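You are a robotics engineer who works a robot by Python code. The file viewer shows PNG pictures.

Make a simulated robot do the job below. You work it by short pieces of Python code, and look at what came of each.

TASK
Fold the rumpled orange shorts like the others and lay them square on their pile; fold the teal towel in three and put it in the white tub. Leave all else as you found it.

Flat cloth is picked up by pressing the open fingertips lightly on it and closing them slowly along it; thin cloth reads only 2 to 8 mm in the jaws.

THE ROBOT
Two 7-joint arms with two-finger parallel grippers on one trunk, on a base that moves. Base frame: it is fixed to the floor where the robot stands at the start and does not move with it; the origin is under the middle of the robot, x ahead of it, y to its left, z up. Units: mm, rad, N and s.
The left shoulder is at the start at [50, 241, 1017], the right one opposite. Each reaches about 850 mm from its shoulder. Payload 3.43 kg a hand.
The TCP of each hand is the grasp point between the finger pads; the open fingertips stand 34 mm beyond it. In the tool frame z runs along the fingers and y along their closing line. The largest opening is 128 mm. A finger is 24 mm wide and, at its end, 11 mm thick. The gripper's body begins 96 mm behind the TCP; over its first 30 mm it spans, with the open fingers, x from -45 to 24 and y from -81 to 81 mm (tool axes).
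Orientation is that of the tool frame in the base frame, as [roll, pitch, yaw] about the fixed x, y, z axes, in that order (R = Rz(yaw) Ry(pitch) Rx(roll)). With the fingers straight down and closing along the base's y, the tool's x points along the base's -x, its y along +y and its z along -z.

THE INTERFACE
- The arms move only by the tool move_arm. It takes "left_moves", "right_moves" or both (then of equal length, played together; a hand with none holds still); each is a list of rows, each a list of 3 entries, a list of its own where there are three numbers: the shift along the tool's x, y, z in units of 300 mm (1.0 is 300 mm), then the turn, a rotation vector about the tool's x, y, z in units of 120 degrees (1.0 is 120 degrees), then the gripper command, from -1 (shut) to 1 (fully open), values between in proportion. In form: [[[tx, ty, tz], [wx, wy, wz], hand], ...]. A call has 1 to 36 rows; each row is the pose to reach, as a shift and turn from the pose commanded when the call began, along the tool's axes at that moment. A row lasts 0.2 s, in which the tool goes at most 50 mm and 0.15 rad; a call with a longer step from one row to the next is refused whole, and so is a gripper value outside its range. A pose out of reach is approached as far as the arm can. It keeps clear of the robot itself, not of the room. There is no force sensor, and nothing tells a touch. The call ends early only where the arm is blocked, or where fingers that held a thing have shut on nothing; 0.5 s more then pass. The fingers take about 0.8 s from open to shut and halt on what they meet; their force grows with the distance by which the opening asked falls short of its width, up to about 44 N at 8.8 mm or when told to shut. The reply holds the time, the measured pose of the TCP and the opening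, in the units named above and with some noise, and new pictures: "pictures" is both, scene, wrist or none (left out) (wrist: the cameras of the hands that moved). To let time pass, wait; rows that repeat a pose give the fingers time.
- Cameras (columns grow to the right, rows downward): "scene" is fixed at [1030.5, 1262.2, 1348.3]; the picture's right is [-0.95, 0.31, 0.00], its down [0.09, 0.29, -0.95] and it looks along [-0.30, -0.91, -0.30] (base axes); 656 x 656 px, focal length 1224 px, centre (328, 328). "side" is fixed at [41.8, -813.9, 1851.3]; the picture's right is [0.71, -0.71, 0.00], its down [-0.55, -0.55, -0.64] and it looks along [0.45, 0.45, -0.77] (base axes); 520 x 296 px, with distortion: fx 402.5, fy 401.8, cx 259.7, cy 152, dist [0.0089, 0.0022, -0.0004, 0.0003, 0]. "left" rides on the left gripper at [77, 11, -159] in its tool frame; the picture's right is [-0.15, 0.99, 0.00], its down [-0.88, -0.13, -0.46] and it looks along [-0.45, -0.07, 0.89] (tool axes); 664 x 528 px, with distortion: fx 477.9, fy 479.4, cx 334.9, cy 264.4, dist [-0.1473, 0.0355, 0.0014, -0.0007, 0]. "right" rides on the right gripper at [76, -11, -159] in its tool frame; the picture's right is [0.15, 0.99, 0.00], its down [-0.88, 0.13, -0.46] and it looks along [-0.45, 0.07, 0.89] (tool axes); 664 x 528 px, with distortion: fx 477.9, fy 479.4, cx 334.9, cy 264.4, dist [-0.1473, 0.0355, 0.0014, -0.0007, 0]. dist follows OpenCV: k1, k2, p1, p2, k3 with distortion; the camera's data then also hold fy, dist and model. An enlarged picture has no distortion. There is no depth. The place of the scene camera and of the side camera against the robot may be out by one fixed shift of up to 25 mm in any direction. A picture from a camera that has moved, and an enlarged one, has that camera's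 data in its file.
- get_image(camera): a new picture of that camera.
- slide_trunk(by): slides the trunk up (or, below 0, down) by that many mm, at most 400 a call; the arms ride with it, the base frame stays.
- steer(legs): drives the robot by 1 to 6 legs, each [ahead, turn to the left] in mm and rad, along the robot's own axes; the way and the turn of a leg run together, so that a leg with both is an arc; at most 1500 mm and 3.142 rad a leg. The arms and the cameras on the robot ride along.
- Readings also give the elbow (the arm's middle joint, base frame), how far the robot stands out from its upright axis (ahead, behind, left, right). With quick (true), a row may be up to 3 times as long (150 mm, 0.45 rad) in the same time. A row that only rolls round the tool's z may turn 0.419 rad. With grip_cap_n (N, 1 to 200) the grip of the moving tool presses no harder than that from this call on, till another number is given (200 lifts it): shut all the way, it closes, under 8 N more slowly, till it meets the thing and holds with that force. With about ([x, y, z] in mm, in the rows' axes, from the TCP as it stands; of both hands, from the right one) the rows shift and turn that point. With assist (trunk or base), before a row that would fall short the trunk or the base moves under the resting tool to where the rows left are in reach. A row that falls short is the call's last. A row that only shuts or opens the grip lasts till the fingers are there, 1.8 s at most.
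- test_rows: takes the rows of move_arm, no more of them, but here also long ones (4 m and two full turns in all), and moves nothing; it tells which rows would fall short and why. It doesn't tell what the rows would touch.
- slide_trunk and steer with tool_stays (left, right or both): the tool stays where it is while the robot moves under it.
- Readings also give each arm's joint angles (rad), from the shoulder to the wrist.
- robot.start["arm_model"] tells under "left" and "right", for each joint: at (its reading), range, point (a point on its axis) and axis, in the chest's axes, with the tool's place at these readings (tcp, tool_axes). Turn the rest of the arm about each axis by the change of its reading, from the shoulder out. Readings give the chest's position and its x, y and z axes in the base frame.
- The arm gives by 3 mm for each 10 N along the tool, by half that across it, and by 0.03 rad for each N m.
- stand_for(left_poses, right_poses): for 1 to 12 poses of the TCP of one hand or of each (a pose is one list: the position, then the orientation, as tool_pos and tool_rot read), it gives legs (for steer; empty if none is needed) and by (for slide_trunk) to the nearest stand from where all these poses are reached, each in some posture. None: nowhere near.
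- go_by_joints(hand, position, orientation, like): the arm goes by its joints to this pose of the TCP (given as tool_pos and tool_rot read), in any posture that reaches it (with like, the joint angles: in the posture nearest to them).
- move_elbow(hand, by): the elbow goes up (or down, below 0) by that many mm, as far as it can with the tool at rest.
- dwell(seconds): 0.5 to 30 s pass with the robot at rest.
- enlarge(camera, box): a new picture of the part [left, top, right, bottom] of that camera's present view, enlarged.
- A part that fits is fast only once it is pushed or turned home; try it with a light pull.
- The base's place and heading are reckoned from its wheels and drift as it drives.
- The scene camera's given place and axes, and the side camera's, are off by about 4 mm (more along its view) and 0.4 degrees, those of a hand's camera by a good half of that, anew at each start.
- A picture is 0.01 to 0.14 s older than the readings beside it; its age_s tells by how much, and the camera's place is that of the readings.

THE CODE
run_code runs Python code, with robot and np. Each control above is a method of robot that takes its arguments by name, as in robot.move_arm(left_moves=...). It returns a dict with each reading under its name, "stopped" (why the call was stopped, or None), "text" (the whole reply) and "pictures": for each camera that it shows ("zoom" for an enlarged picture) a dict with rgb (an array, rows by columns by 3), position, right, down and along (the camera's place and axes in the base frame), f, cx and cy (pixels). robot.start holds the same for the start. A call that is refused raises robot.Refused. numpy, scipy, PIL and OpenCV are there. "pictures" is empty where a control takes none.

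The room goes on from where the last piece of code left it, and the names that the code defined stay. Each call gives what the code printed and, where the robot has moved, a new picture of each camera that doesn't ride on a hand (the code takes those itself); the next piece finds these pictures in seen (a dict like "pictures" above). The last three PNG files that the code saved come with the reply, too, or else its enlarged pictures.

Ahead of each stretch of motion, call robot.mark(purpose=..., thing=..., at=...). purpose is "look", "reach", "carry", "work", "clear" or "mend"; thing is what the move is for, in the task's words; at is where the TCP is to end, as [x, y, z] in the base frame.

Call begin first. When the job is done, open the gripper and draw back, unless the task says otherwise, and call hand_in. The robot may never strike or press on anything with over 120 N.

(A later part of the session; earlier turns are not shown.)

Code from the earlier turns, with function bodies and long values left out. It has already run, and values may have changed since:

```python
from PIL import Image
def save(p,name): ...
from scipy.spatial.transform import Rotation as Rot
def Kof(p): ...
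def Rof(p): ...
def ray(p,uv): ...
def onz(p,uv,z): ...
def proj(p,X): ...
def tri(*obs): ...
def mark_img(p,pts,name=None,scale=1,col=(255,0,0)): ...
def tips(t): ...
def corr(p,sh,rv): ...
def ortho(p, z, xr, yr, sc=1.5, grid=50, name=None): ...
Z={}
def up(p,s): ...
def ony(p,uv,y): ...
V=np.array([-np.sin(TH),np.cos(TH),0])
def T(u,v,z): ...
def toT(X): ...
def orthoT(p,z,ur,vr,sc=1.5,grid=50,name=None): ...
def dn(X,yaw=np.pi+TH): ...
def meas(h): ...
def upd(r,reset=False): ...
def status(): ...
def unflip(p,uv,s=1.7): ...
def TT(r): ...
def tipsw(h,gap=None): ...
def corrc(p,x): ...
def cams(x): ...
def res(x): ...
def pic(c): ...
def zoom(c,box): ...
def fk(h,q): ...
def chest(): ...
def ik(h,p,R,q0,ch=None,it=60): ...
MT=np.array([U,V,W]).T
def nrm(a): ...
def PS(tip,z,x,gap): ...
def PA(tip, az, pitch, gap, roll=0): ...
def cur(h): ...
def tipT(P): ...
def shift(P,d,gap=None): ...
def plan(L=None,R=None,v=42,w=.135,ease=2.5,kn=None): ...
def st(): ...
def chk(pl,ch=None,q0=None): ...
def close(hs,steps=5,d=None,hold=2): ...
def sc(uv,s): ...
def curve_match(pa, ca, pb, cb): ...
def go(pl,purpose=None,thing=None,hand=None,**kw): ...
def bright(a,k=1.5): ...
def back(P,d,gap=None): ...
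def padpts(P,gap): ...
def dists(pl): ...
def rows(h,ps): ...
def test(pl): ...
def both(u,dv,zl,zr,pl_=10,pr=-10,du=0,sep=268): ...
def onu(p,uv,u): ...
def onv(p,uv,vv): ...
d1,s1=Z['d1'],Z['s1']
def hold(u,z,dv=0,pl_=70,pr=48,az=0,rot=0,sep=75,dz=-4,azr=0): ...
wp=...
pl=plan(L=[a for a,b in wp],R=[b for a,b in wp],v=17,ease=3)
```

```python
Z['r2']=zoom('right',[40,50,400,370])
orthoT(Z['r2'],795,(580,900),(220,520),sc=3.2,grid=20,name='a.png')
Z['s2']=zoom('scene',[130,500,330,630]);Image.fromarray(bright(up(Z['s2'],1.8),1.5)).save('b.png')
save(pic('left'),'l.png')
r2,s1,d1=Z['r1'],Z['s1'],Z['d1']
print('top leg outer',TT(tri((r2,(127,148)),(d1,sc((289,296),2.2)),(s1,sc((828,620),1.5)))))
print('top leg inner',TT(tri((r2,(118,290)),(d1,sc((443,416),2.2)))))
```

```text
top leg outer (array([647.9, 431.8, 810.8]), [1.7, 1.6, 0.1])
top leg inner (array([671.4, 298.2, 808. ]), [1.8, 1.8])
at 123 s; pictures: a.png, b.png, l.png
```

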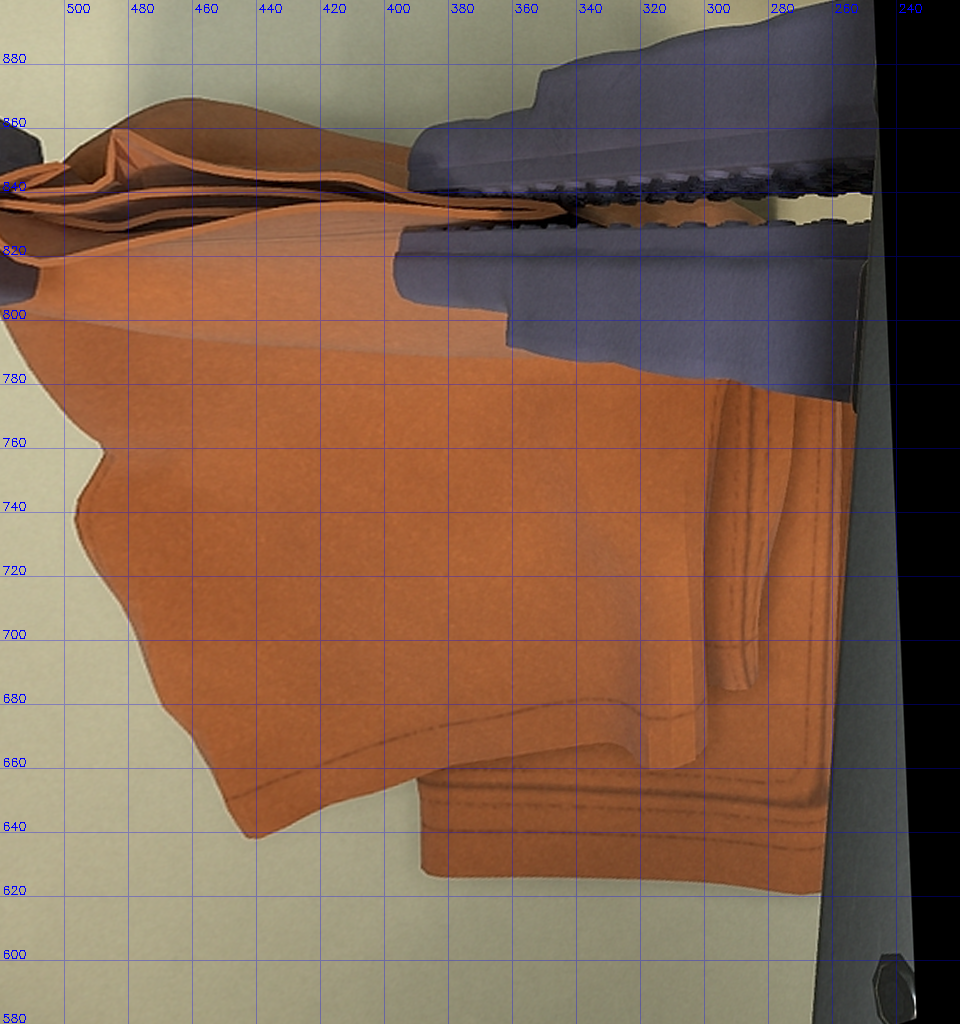

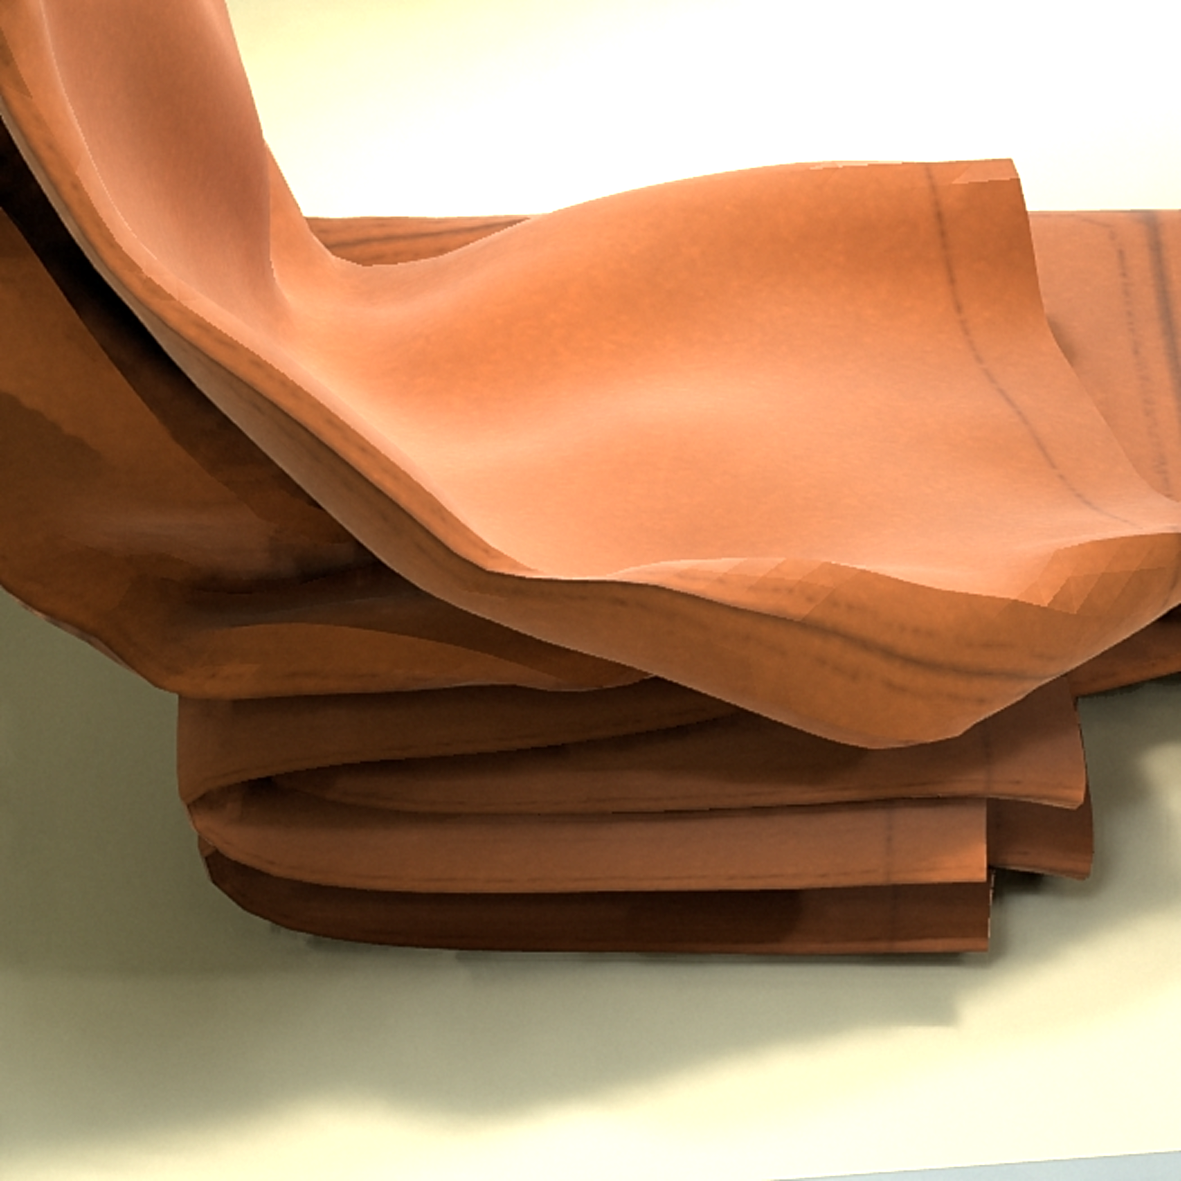

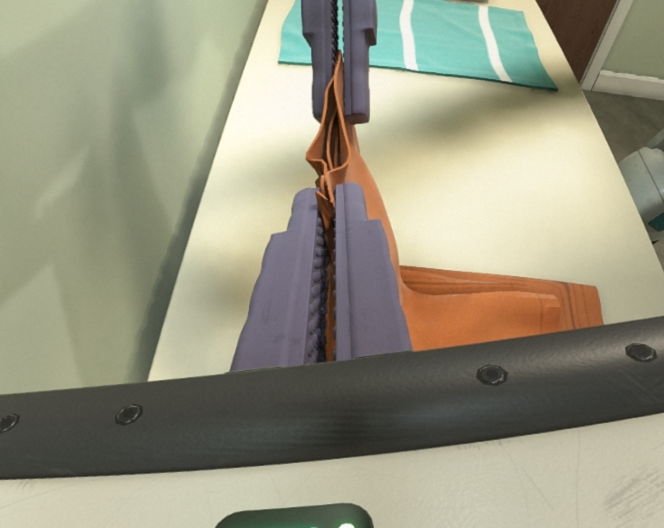

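```python
s2=Z['s2']
for n,q,z in [('low leg edge a',(200,695),786),('b',(400,686),786),('c',(580,688),786),('pile top edge',(300,770),786),('pile top edge2',(560,742),785),('pile leg',(600,888),778),('top leg bulge',(880,746),795),('low leg far',(30,615),800),('low leg top',(330,627),798)]:
    print(n,toT(onz(s2,sc(q,1.8),z)),toT(onz(s2,sc(q,1.8),z+8)))
Z['s3']=zoom('scene',[145,530,255,610]);Image.fromarray(np.clip(255*(up(Z['s3'],1.7)/255.)**.55,0,255).astype(np.uint8)).save('a.png')
Z['s4']=zoom('scene',[85,470,195,590]);Image.fromarray(np.clip(255*(up(Z['s4'],1.5)/255.)**.55,0,255).astype(np.uint8)).save('b.png')
z=zoom('right',[100,250,280,370]);Image.fromarray(bright(up(z,1.7),1.2)).save('c.png')
```

```text
low leg edge a [812.3 418.  786. ] [812.1 432.5 794. ]
b [781.2 419.5 786. ] [781.4 433.9 794. ]
c [753.3 424.  786. ] [753.9 438.3 794. ]
pile top edge [797.3 443.4 786. ] [797.2 457.5 794. ]
pile top edge2 [757.2 438.6 785. ] [757.8 452.7 793. ]
pile leg [753.1 470.8 778. ] [753.7 484.3 786. ]
top leg bulge [709.8 464.1 795. ] [711.  478.1 803. ]
low leg far [838.  414.4 800. ] [837.3 429.3 808. ]
low leg top [791.7 421.  798. ] [791.8 435.7 806. ]
at 123 s; pictures: a.png, b.png, c.png
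```

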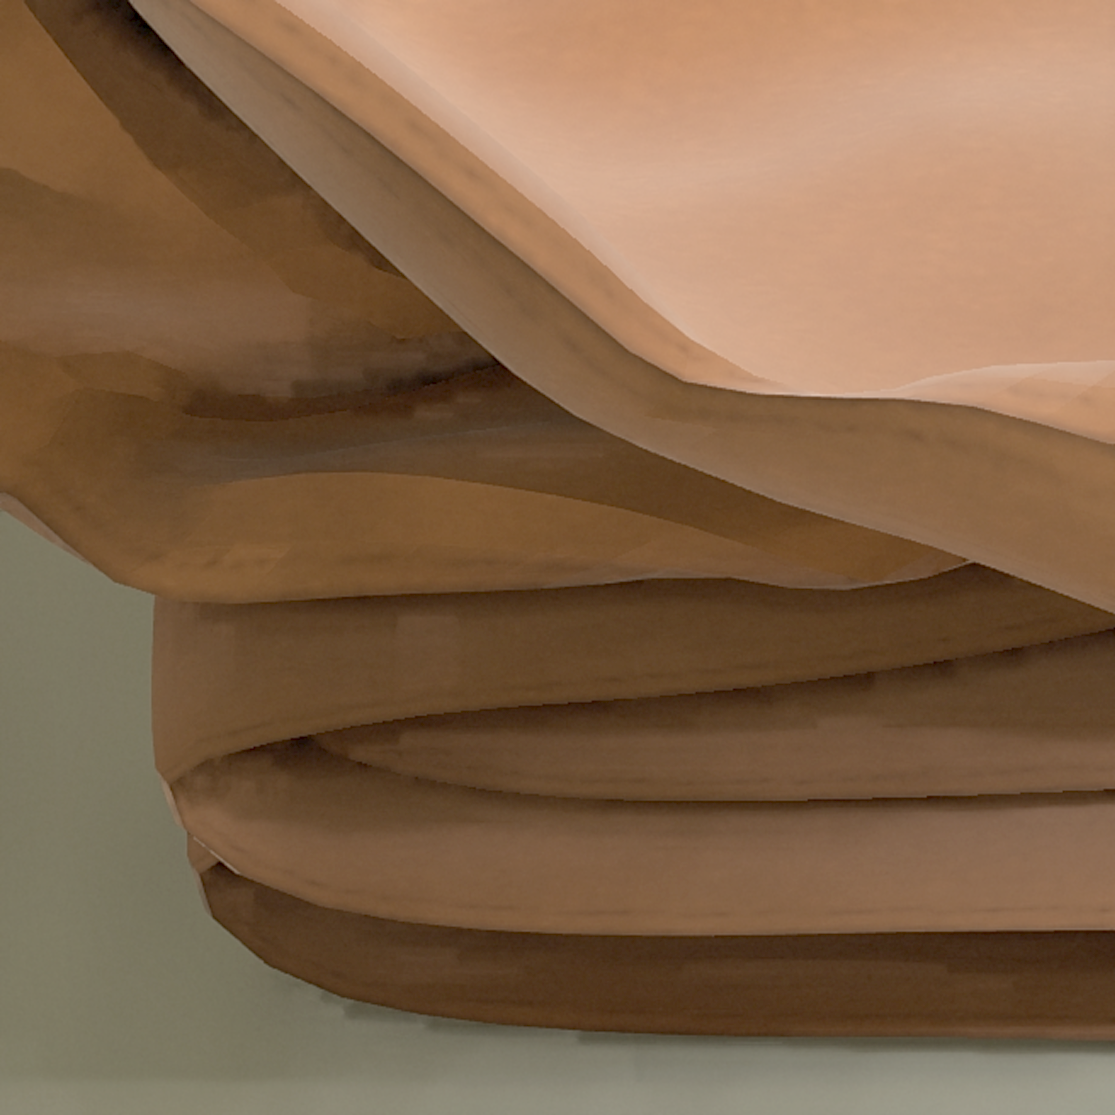

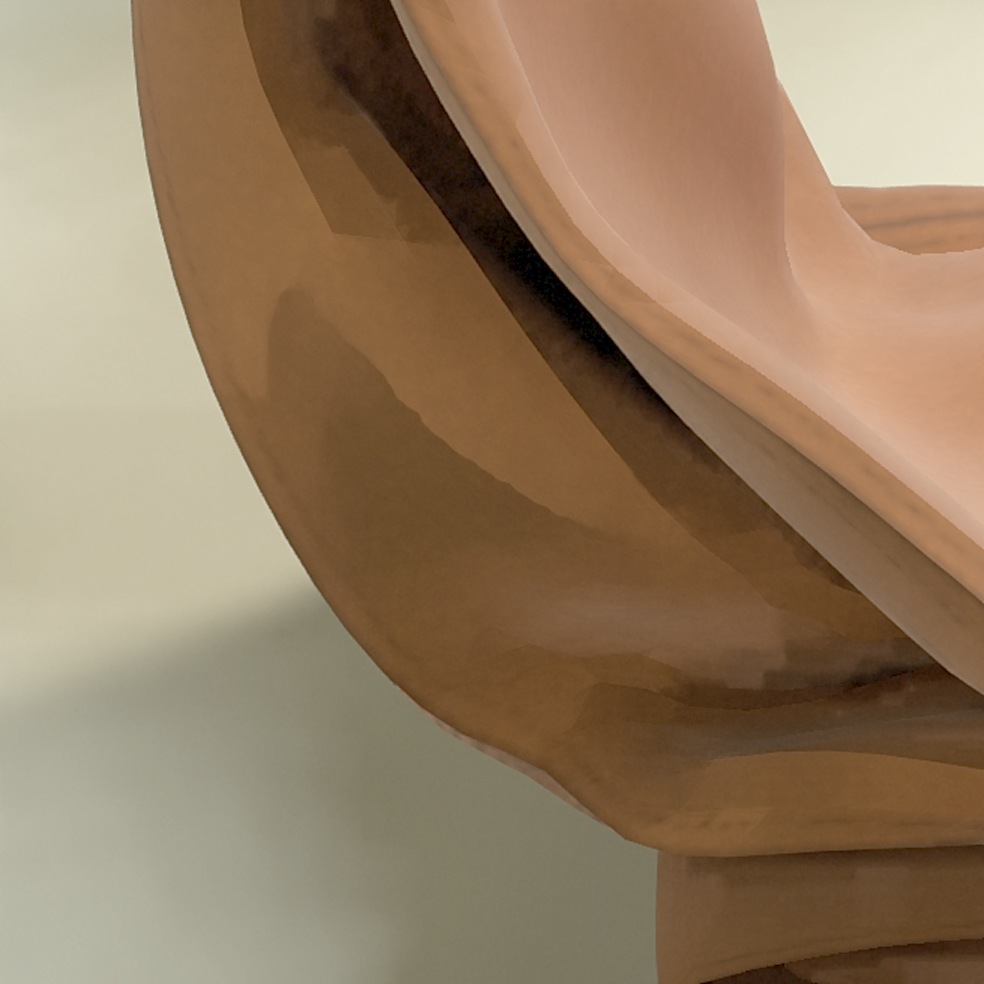

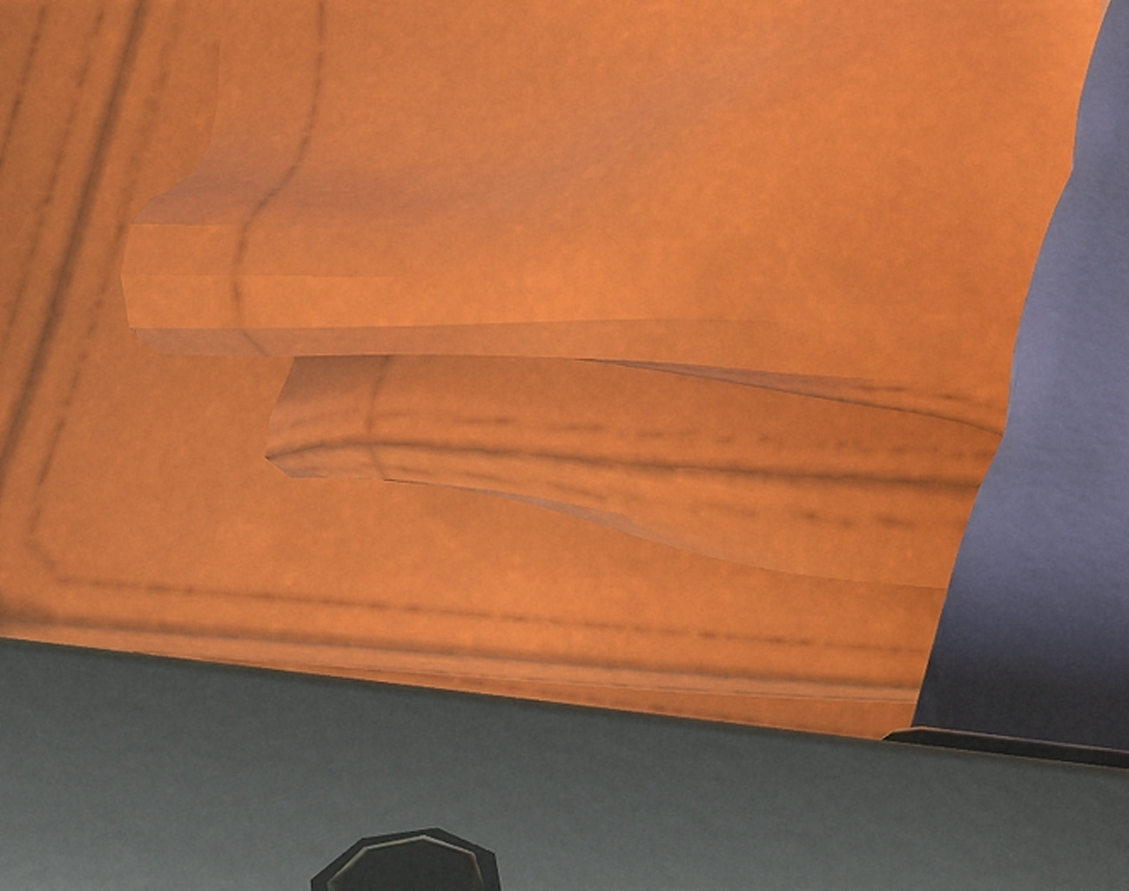

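```python
def rz(P,deg):
    return (P[0],P[1]*Rot.from_rotvec([0,0,np.radians(deg)]),P[2])
def rv_(P,deg):
    tip=P[0]+P[1].apply([0,0,34]);R=Rot.from_rotvec(-V*np.radians(deg))*P[1]
    return (tip-R.apply([0,0,34]),R,P[2])
arc=[(812,962,0),(768,955,8),(720,930,20),(677,886,34),(649,842,46),(637,814,52)]
Lw=[rz(PA((u+1,365,z+1),-90,66,0),-r) for u,z,r in arc]
print((MT.T@Lw[-1][1].as_matrix()).round(2))
if (MT.T@Lw[-1][1].as_matrix())[0,0]>0: Lw=[rz(PA((u+1,365,z+1),-90,66,0),r) for u,z,r in arc]
Rw=[rv_(PA((u,291,z-1),90,47,0),r*.92) for u,z,r in arc]
print((MT.T@Lw[-1][1].as_matrix()).round(2),(MT.T@Rw[-1][1].as_matrix()).round(2))
def lowest(P):
    c=[[x,y,z] for x in(-24,24) for y in(-81,81) for z in(-96,-150)]+[[-45,y,z] for y in(-25,25) for z in(-96,-140)]+[[x,y,z] for x in(60,105) for y in(-30,30) for z in(-135,-185)]
    X=P[0]+P[1].apply(c);i=np.argmin(X[:,2]);return toT(X[i])
print(lowest(Lw[-1]),lowest(Rw[-1]))
pl=plan(L=Lw,R=Rw,v=18,ease=3);chk(pl);test(pl)
```

```text
[[ 0.79 -0.62  0.  ]
 [-0.25 -0.32 -0.91]
 [ 0.56  0.72 -0.41]]
[[-0.79 -0.62  0.  ]
 [-0.25  0.32 -0.91]
 [ 0.56 -0.72 -0.41]] [[-0.54  0.67  0.51]
 [ 0.68  0.    0.73]
 [ 0.49  0.74 -0.46]]
[607.  515.7 796.1] [529.9 179.6 800.7]
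left worst (0.2, 0.0) margin 0.01 end q [ 0.41  1.3  -0.93  1.33 -0.52  1.38 -2.99]
right worst (92.5, 0.386) margin 0.01 end q [ 1.71 -0.39 -2.47  1.88 -2.85  1.12  1.46]
{'left': 19, 'right': 19} right hand would fall short: row 15, 16, 17, 18, 19 (row 15: joint 5 at its end (1 is at the shoulder); short by 11.0 mm and 0.035 rad; another posture of the arm reaches the last pose; with assist the robot looks for a place from which the rows are in reach)
at 123 s; pictures: scene, side
```

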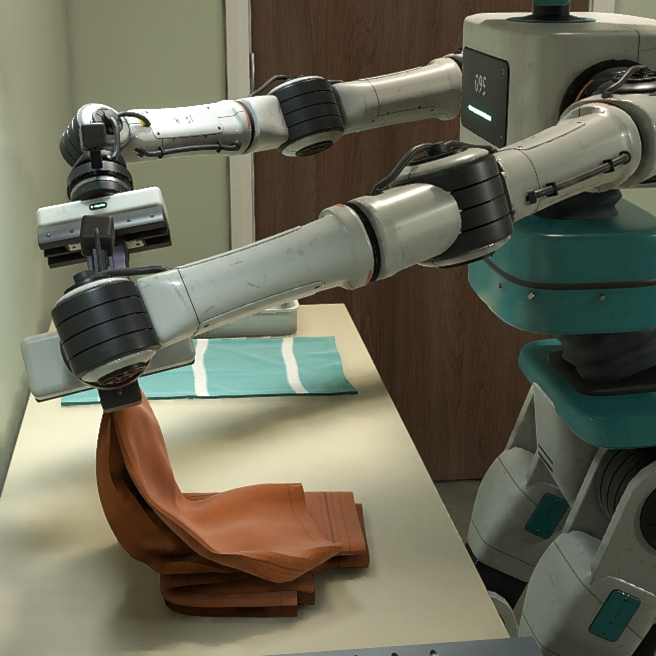

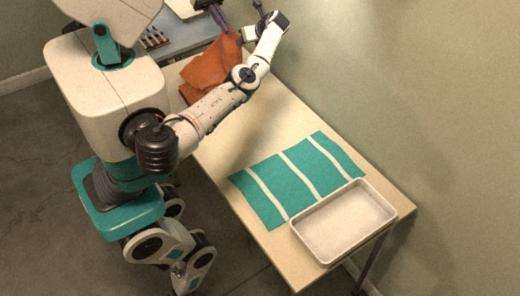

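```python
def mk(rl,prr,rv,rr):
    Lw=[rz(PA((u+1,365,z+1),-90,66,0),r/52*rl) for u,z,r in arc]
    Rw=[rz(rv_(PA((u,291,z-1),90,47+(prr-47)*r/52,0),r/52*rv),-r/52*rr) for u,z,r in arc]
    return Lw,Rw
for a in [(48,52,35,12),(48,55,25,25),(48,55,15,35),(48,50,30,20)]:
    Lw,Rw=mk(*a);print(a,(MT.T@Rw[-1][1].as_matrix()).T.round(2).tolist(),lowest(Rw[-1]))
    pl=plan(L=Lw,R=Rw,v=18,ease=3);chk(pl);test(pl)
```

```text
(48, 52, 35, 12) [[-0.61, 0.6, 0.51], [0.71, 0.13, 0.7], [0.35, 0.79, -0.5]] [548.5 163.7 810. ]
left worst (0.2, 0.0) margin 0.01 end q [ 0.68  1.33 -1.29  1.33 -0.41  1.35 -2.99]
right worst (5.5, 0.033) margin 0.01 end q [ 0.09 -0.07 -0.93  1.83 -2.85  0.91 -1.18]
{'left': 19, 'right': 19} right hand would fall short: row 18, 19 (row 18: joint 5 at its end (1 is at the shoulder); short by 9.0 mm and 0.017 rad; another posture of the arm reaches the last pose; with assist the robot looks for a place from which the rows are in reach)
(48, 55, 25, 25) [[-0.7, 0.52, 0.49], [0.68, 0.24, 0.7], [0.24, 0.82, -0.52]] [567.5 152.4 812.3]
left worst (0.2, 0.0) margin 0.01 end q [ 0.68  1.33 -1.29  1.33 -0.41  1.35 -2.99]
right worst (0.1, 0.0) margin 0.08 end q [ 0.89  0.19 -1.63  1.79 -2.79  0.62 -0.33]
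{'left': 19, 'right': 19} every row is in reach
(48, 55, 15, 35) [[-0.73, 0.47, 0.5], [0.67, 0.33, 0.67], [0.15, 0.82, -0.55]] [580.9 146.6 819.1]
left worst (0.1, 0.0) margin 0.01 end q [ 0.68  1.33 -1.29  1.33 -0.41  1.35 -2.99]
right worst (0.1, 0.0) margin 0.16 end q [ 0.98  0.18 -1.64  1.74 -2.51  0.56 -0.52]
{'left': 19, 'right': 19} every row is in reach
(48, 50, 30, 20) [[-0.66, 0.6, 0.45], [0.68, 0.22, 0.7], [0.32, 0.77, -0.56]] [555.7 159.1 818.1]
left worst (0.2, 0.0) margin 0.01 end q [ 0.68  1.33 -1.29  1.33 -0.41  1.35 -2.99]
right worst (0.1, 0.001) margin 0.01 end q [ 0.57  0.12 -1.34  1.82 -2.85  0.87 -0.63]
{'left': 19, 'right': 19} every row is in reach
at 123 s; pictures: scene, side
```

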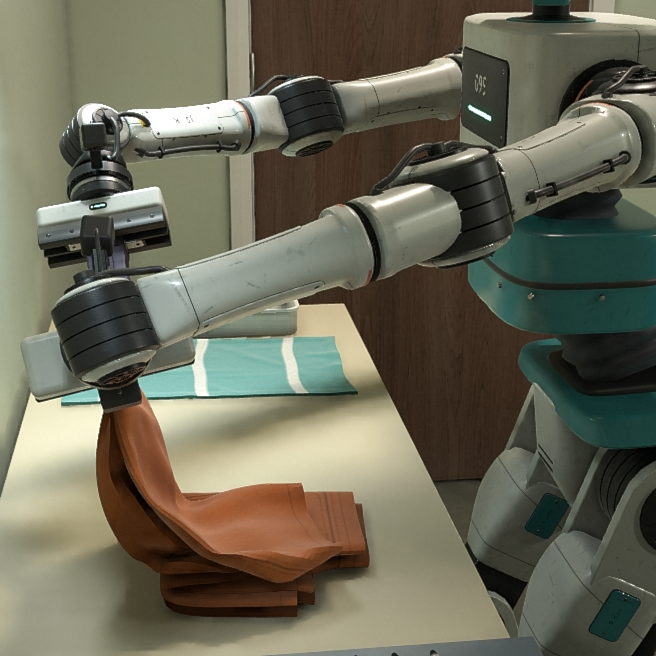

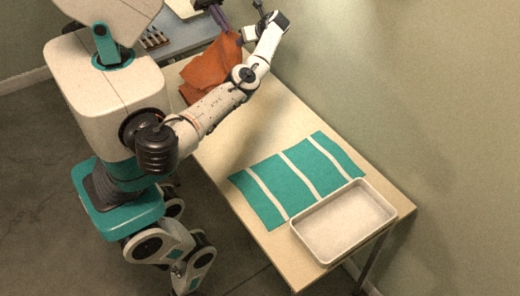

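```python
Lw,Rw=mk(43,55,25,25);pl=plan(L=Lw,R=Rw,v=18,ease=3);chk(pl)
if test(pl):
    go(pl,'work','rumpled orange shorts');st()
    Z['r1']=pic('right');save(Z['r1'],'r.png');Z['d1']=zoom('side',[160,40,270,125]);Image.fromarray(bright(up(Z['d1'],2.2),1.1)).save('a.png');Z['s1']=zoom('scene',[120,400,400,640]);Image.fromarray(bright(up(Z['s1'],1.5),1.1)).save('b.png')
```

```text
left worst (0.2, 0.0) margin 0.01 end q [ 1.05  1.34 -1.76  1.33 -0.28  1.32 -2.99]
right worst (0.1, 0.0) margin 0.08 end q [ 0.89  0.19 -1.63  1.79 -2.79  0.62 -0.33]
{'left': 19, 'right': 19} every row is in reach
left tip [637.5 362.1 815.2] z [-0.01 -0.92 -0.4 ] x [-0.68 -0.29  0.68] gap 5.1 j [1.063, 1.33, -1.784, 1.326, -0.271, 1.321, -2.991] err [-0.2 -2.8 -0.1] 0.013 elbow [ 412.1  586.8 1118. ]
right tip [638.8 291.2 811.7] z [ 0.25  0.82 -0.52] x [-0.7   0.52  0.49] gap 4.8 j [0.895, 0.187, -1.634, 1.785, -2.803, 0.616, -0.311] err [ 1.5  0.3 -1.4] 0.009 elbow [ 574.  -229.5  973. ]
t 127.2 base [284.9, -1.5, -0.18] chest [ 284.1   49.2 1167.3]
at 127 s; pictures: scene, side, r.png, a.png, b.png
```

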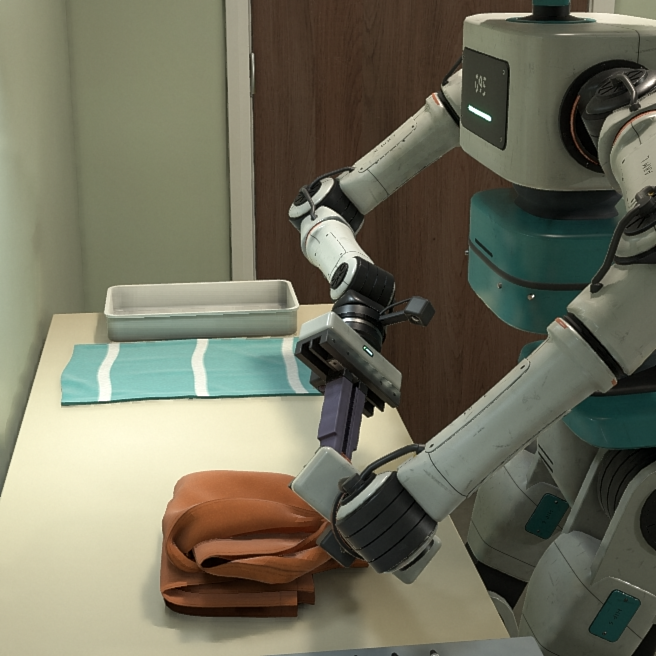

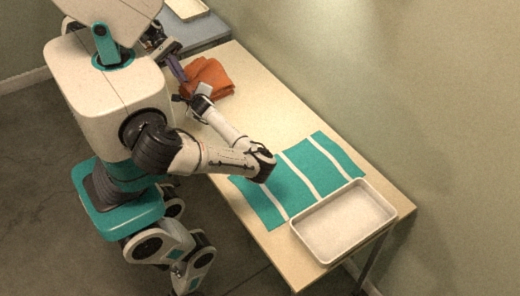

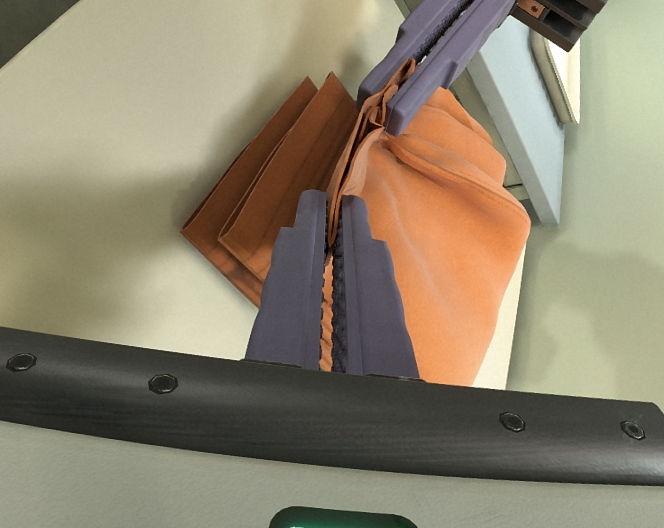

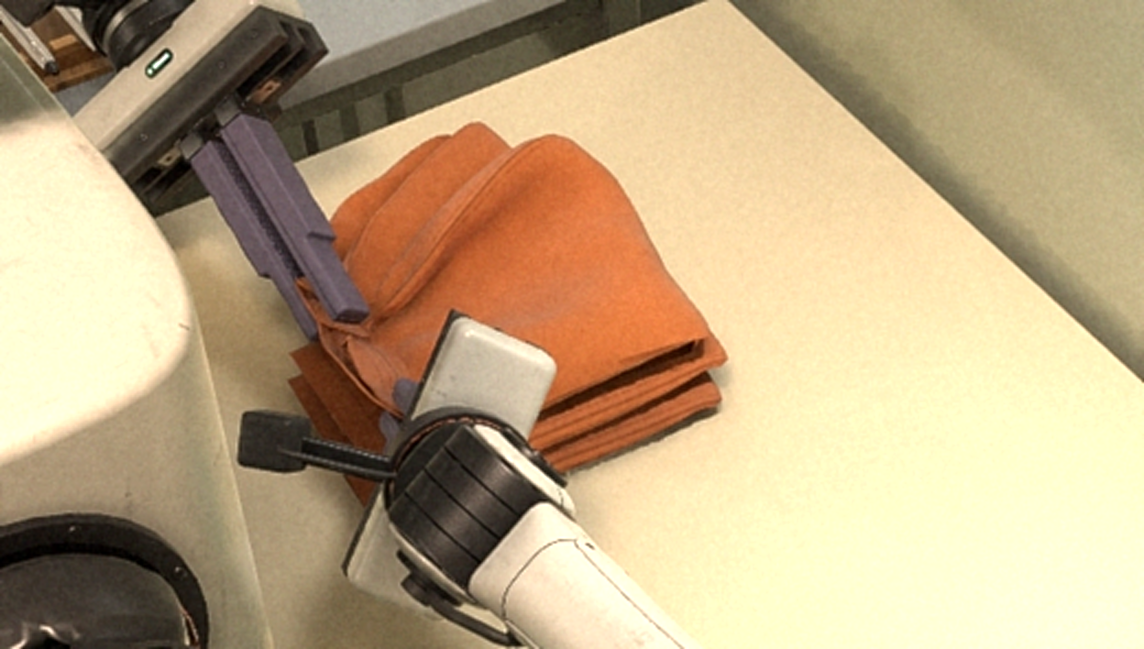

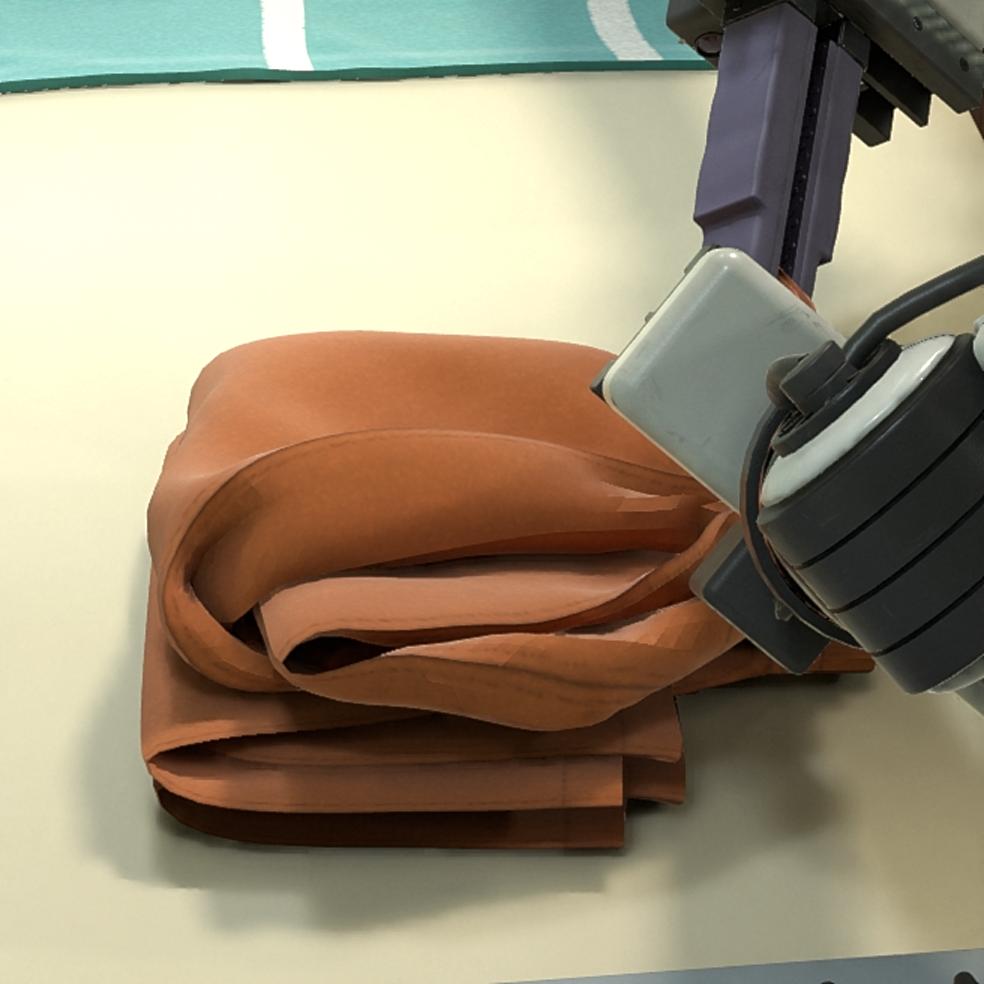

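```python
l0,r0=cur('left'),cur('right')
go({'left':[shift(l0,(-3,-2,1),20)],'right':[shift(r0,(-3,0,1),20)]},'clear','rumpled orange shorts')
l0,r0=cur('left'),cur('right')
Lw=[shift(back(l0,32,22),(-12,0,0)),rz(PA((610,430,870),-90,52,30),25),PA((660,420,930),-90,25,30)]
Rw=[shift(back(r0,36,22),(-10,0,0)),PA((610,215,880),85,45,36),PA((640,130,920),80,35,40)]
pl=plan(L=Lw,R=Rw,v=28);chk(pl)
if test(pl):
    go(pl,'clear','rumpled orange shorts');st()
    Z['l1']=pic('left');save(Z['l1'],'l.png');Z['d1']=zoom('side',[160,40,270,125]);Image.fromarray(bright(up(Z['d1'],2.2),1.1)).save('a.png');Z['s1']=zoom('scene',[130,420,390,640]);Image.fromarray(bright(up(Z['s1'],1.5),1.1)).save('b.png')
```

```text
left worst (0, 0) margin 0.01 end q [ 1.47  1.53 -1.44  1.81 -1.15  1.48 -1.3 ]
right worst (0.1, 0.0) margin 0.05 end q [ 1.24  0.48 -1.34  2.14 -1.91  1.19  0.23]
{'left': 15, 'right': 15} every row is in reach
left tip [659.4 419.9 929.6] z [ 0.   -0.42 -0.91] x [ 0.   -0.91  0.42] gap 29.3 j [1.384, 1.532, -1.358, 1.819, -1.152, 1.473, -1.299] err [-0.7 -0.  -0.4] 0.003 elbow [ 365.1  599.6 1166. ]
right tip [640.  129.  919.8] z [ 0.1   0.57 -0.82] x [0.14 0.81 0.57] gap 39.7 j [1.155, 0.459, -1.253, 2.143, -1.939, 1.269, 0.188] err [ 0.1 -1.  -0.3] 0.003 elbow [ 599.2 -312.3 1058. ]
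t 132.4 base [284.9, -1.5, -0.18] chest [ 284.1   49.2 1167.8]
at 132 s; pictures: scene, side, l.png, a.png, b.png
```

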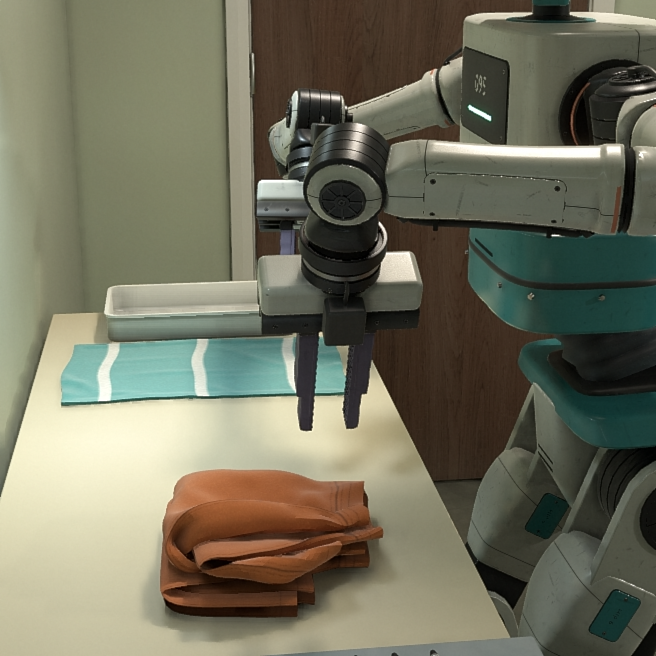

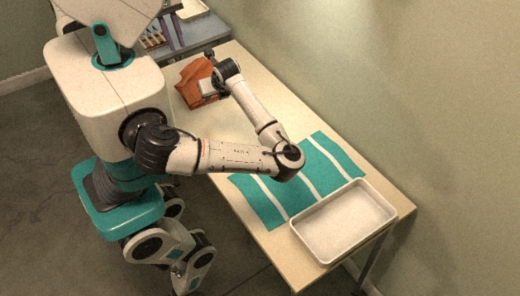

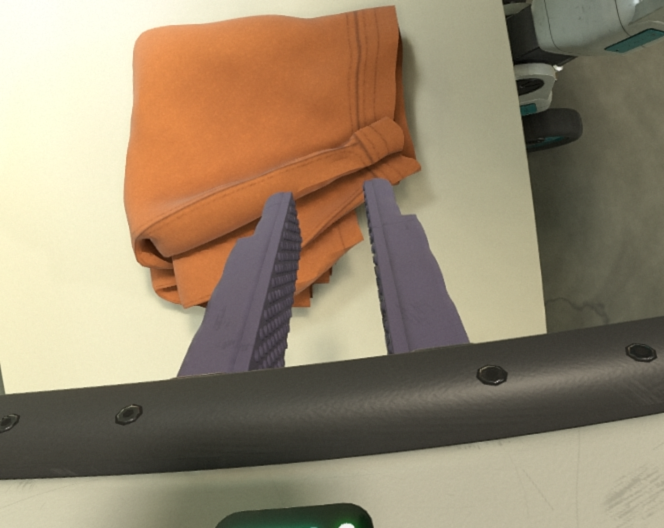

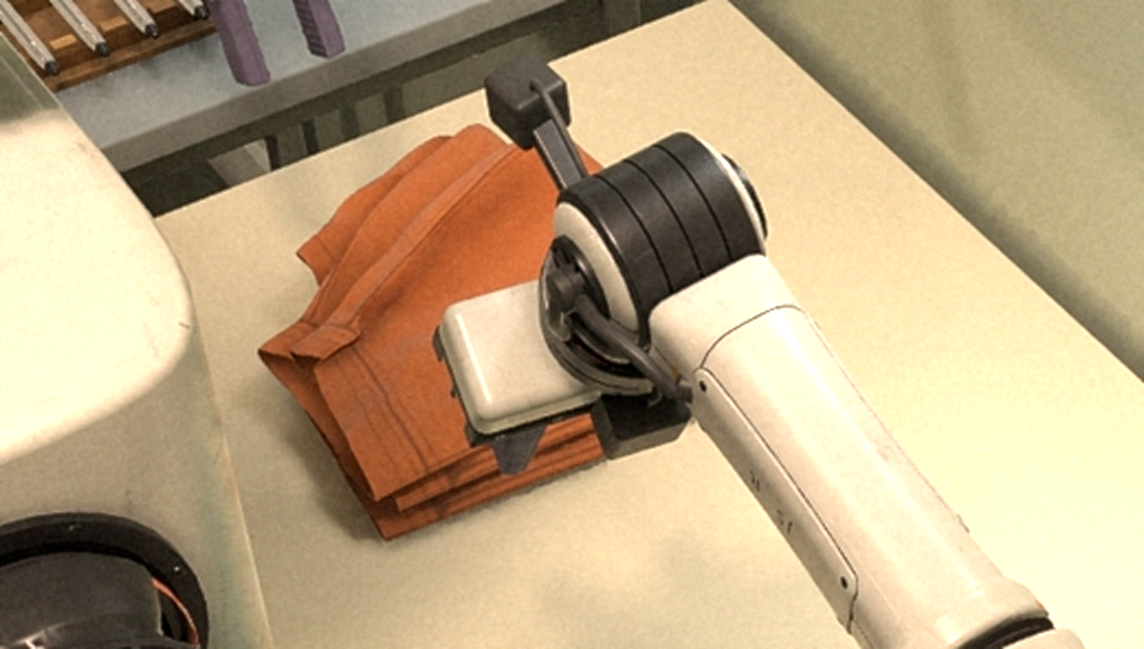

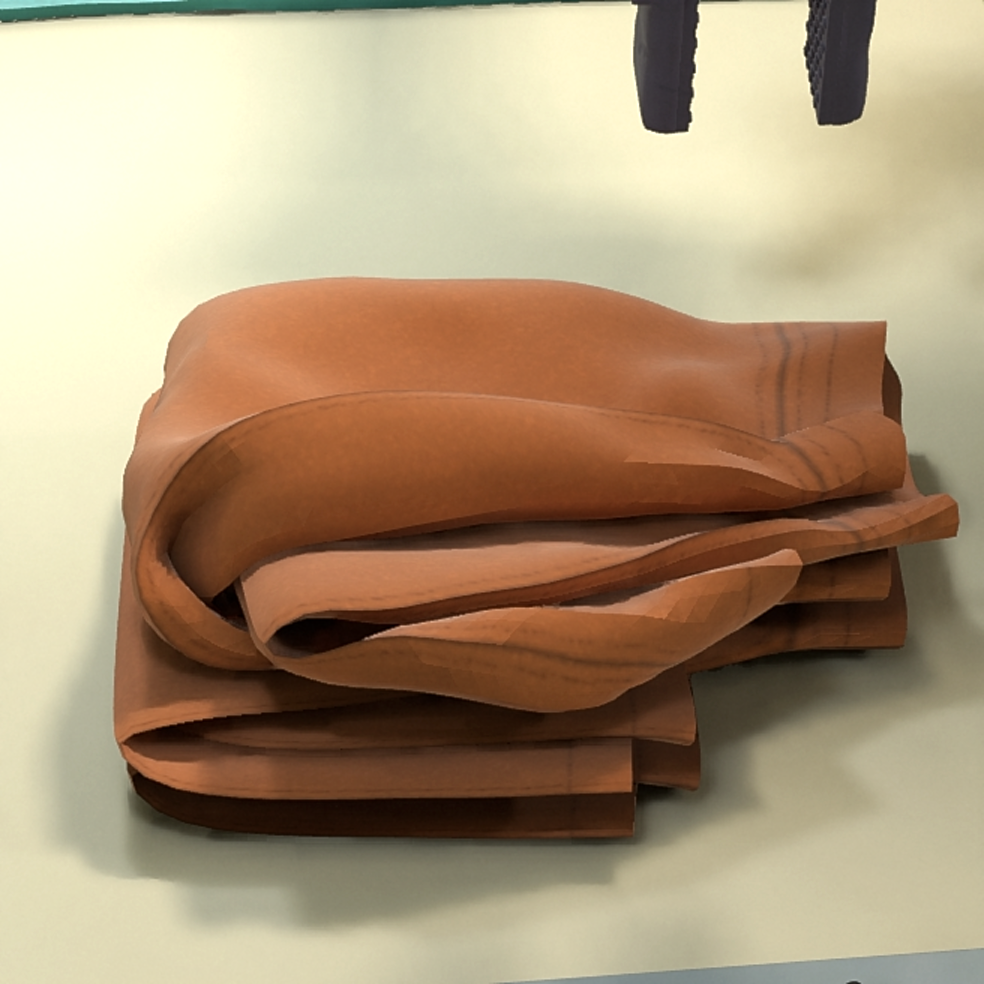

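```python
Z['l2']=zoom('left',[100,0,450,330]);Image.fromarray(up(Z['l2'],1.8)).save('a.png')
orthoT(Z['l2'],815,(580,840),(230,500),sc=3.8,grid=20,name='b.png')
Z['r2']=pic('right');save(Z['r2'],'r.png')
```

```text
at 132 s; pictures: a.png, b.png, r.png
```

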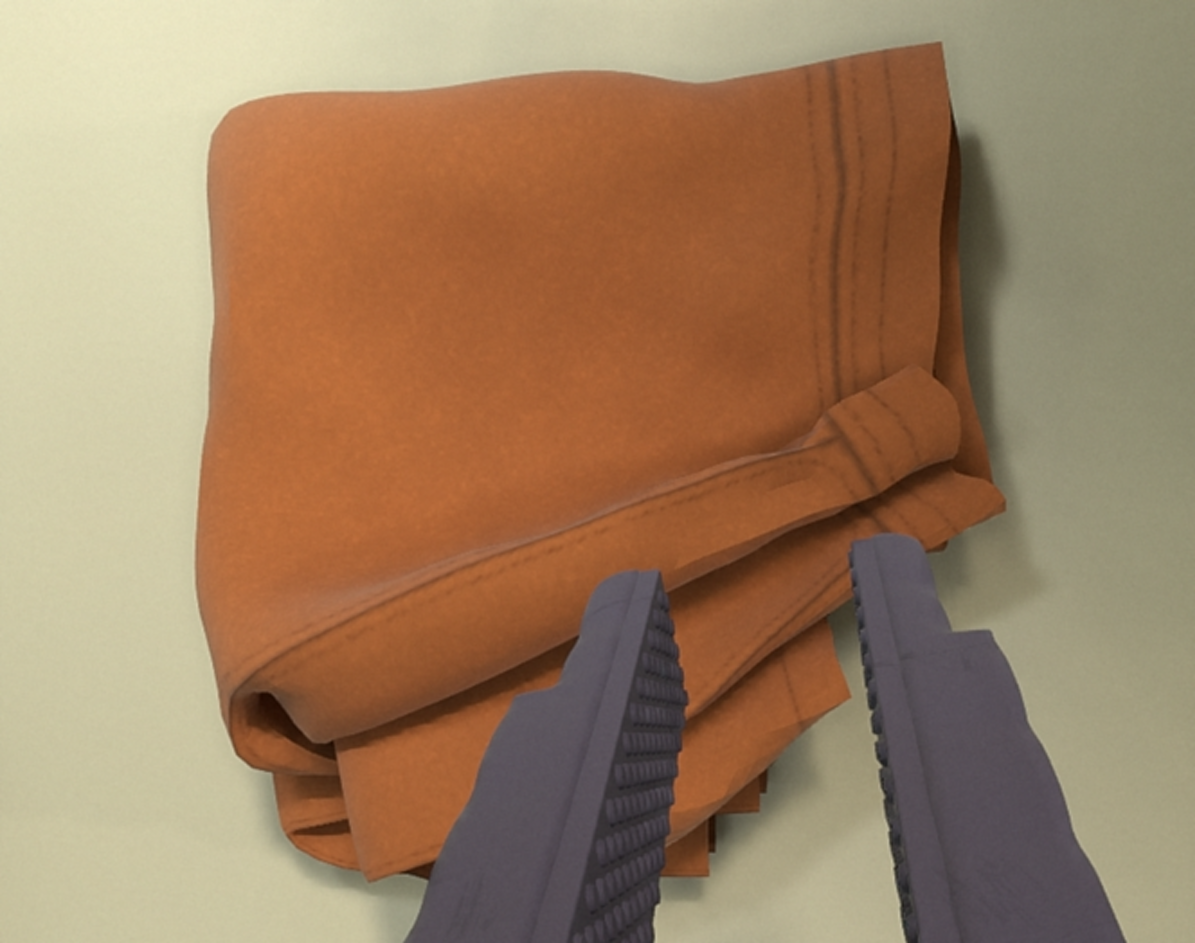

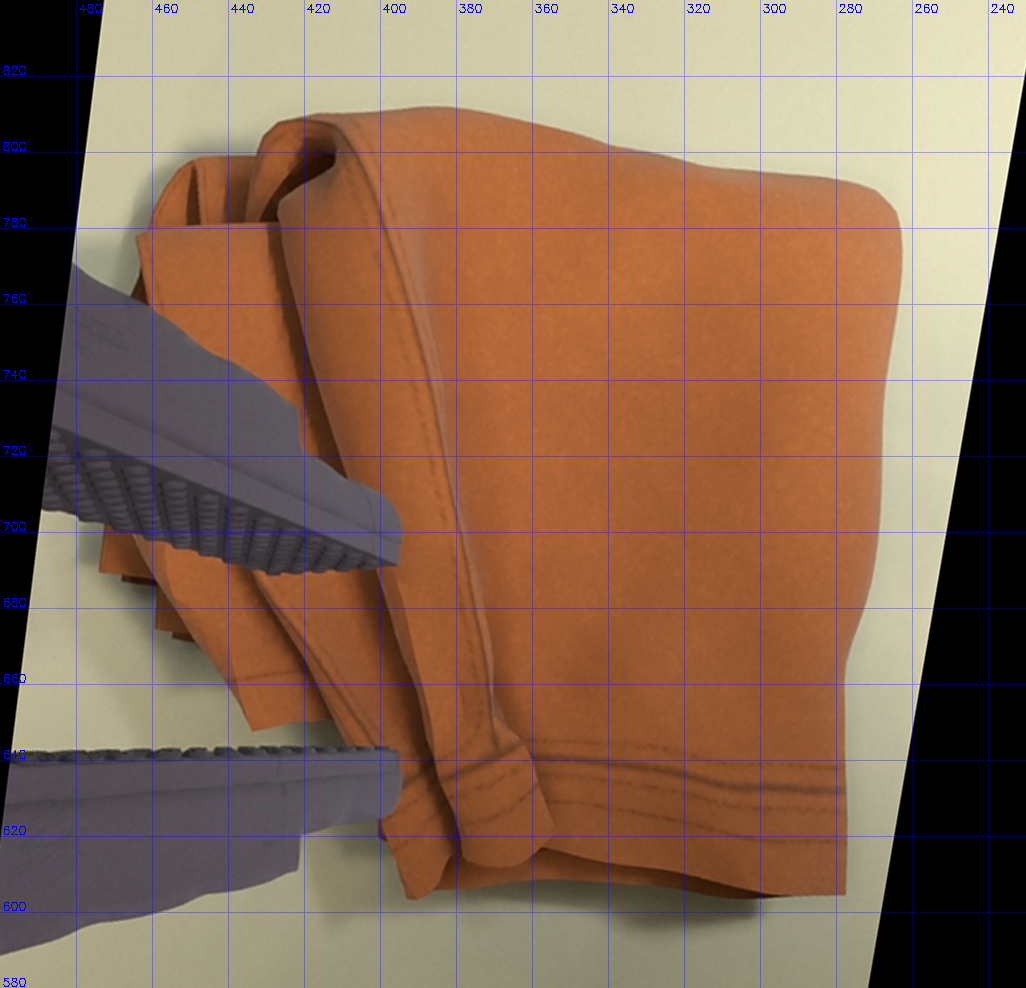

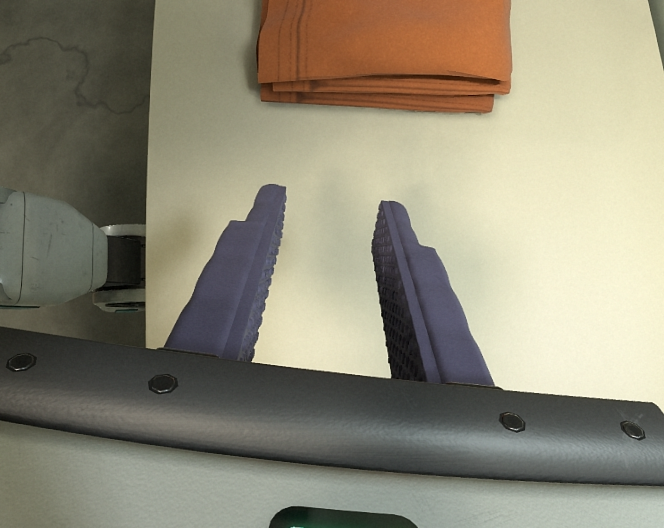

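```python
l2,s1,d1=Z['l2'],Z['s1'],Z['d1']
edge_s=[sc(q,1.5) for q in [(135,570),(150,510),(185,460),(240,418),(310,398),(380,392),(480,396),(580,406),(680,420),(760,436),(790,440)]]
print('seam edge')
for r in curve_match(l2,[sc(q,1.8) for q in [(260,660),(330,615),(420,573),(520,540),(620,500),(720,465),(790,450)]],s1,edge_s): print(r)
fold_s=[sc(q,1.5) for q in [(215,595),(260,565),(330,545),(450,528),(560,520),(680,512),(800,503),(900,485)]]
print('cuff fold')
for r in curve_match(l2,[sc(q,1.8) for q in [(345,737),(450,700),(560,645),(700,575),(820,518),(900,478)]],s1,fold_s): print(r)
for n,a,b in [('waist R',(941,42),(886,322)),('cuff corner',(915,367),(880,417)),('inner corner',(1004,510),(958,530)),('hem',(850,697),(802,563)),('Y R',(833,62),(778,325)),('inner fold',(370,880),(262,645))]:
    print(n,TT(tri((l2,sc(a,1.8)),(s1,sc(b,1.5)))))
Z['r3']=zoom('right',[240,0,540,140]);Image.fromarray(bright(up(Z['r3'],1.8),1.2)).save('a.png')
print([onv(Z['r2'],q,268) for q in [(259,82),(380,73),(450,76),(508,80)]])
```

```text
seam edge
(array([782.7, 407. , 847. ]), [0.0, 0.0])
(array([764.6, 398.9, 847.3]), [0.2, 0.2])
(array([743.2, 391.9, 843.9]), [0.1, 0.1])
(array([719.8, 386.8, 838.7]), [0.0, 0.0])
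(array([696.4, 379.6, 831.1]), [0.2, 0.2])
(array([672.1, 373.1, 822.7]), [0.2, 0.2])
(array([654.7, 370.8, 816.7]), [0.2, 0.2])
cuff fold
(array([777.3, 426.5, 817.8]), [0.0, 0.0])
(array([748. , 420.9, 819.8]), [0.0, 0.0])
(array([719.1, 410.7, 815.8]), [0.0, 0.0])
(array([681.9, 397.5, 809.1]), [0.1, 0.1])
(array([649.4, 386.6, 803.7]), [0.0, 0.0])
(array([627.6, 379.1, 801.6]), [0.1, 0.1])
waist R (array([601.5, 268.9, 797. ]), [0.7, 0.7])
cuff corner (array([618.6, 354. , 810.3]), [2.2, 2.2])
inner corner (array([601.6, 390.3, 795.2]), [0.4, 0.4])
hem (array([648.1, 433.7, 812. ]), [0.3, 0.3])
Y R (array([631. , 269.9, 798.4]), [0.4, 0.4])
inner fold (array([778.9, 463.7, 815.4]), [1.6, 1.6])
[array([602.6, 268. , 784.3]), array([694.3, 268. , 796.6]), array([750.4, 268. , 794. ]), array([800.6, 268. , 790.7])]
at 132 s; pictures: a.png
```

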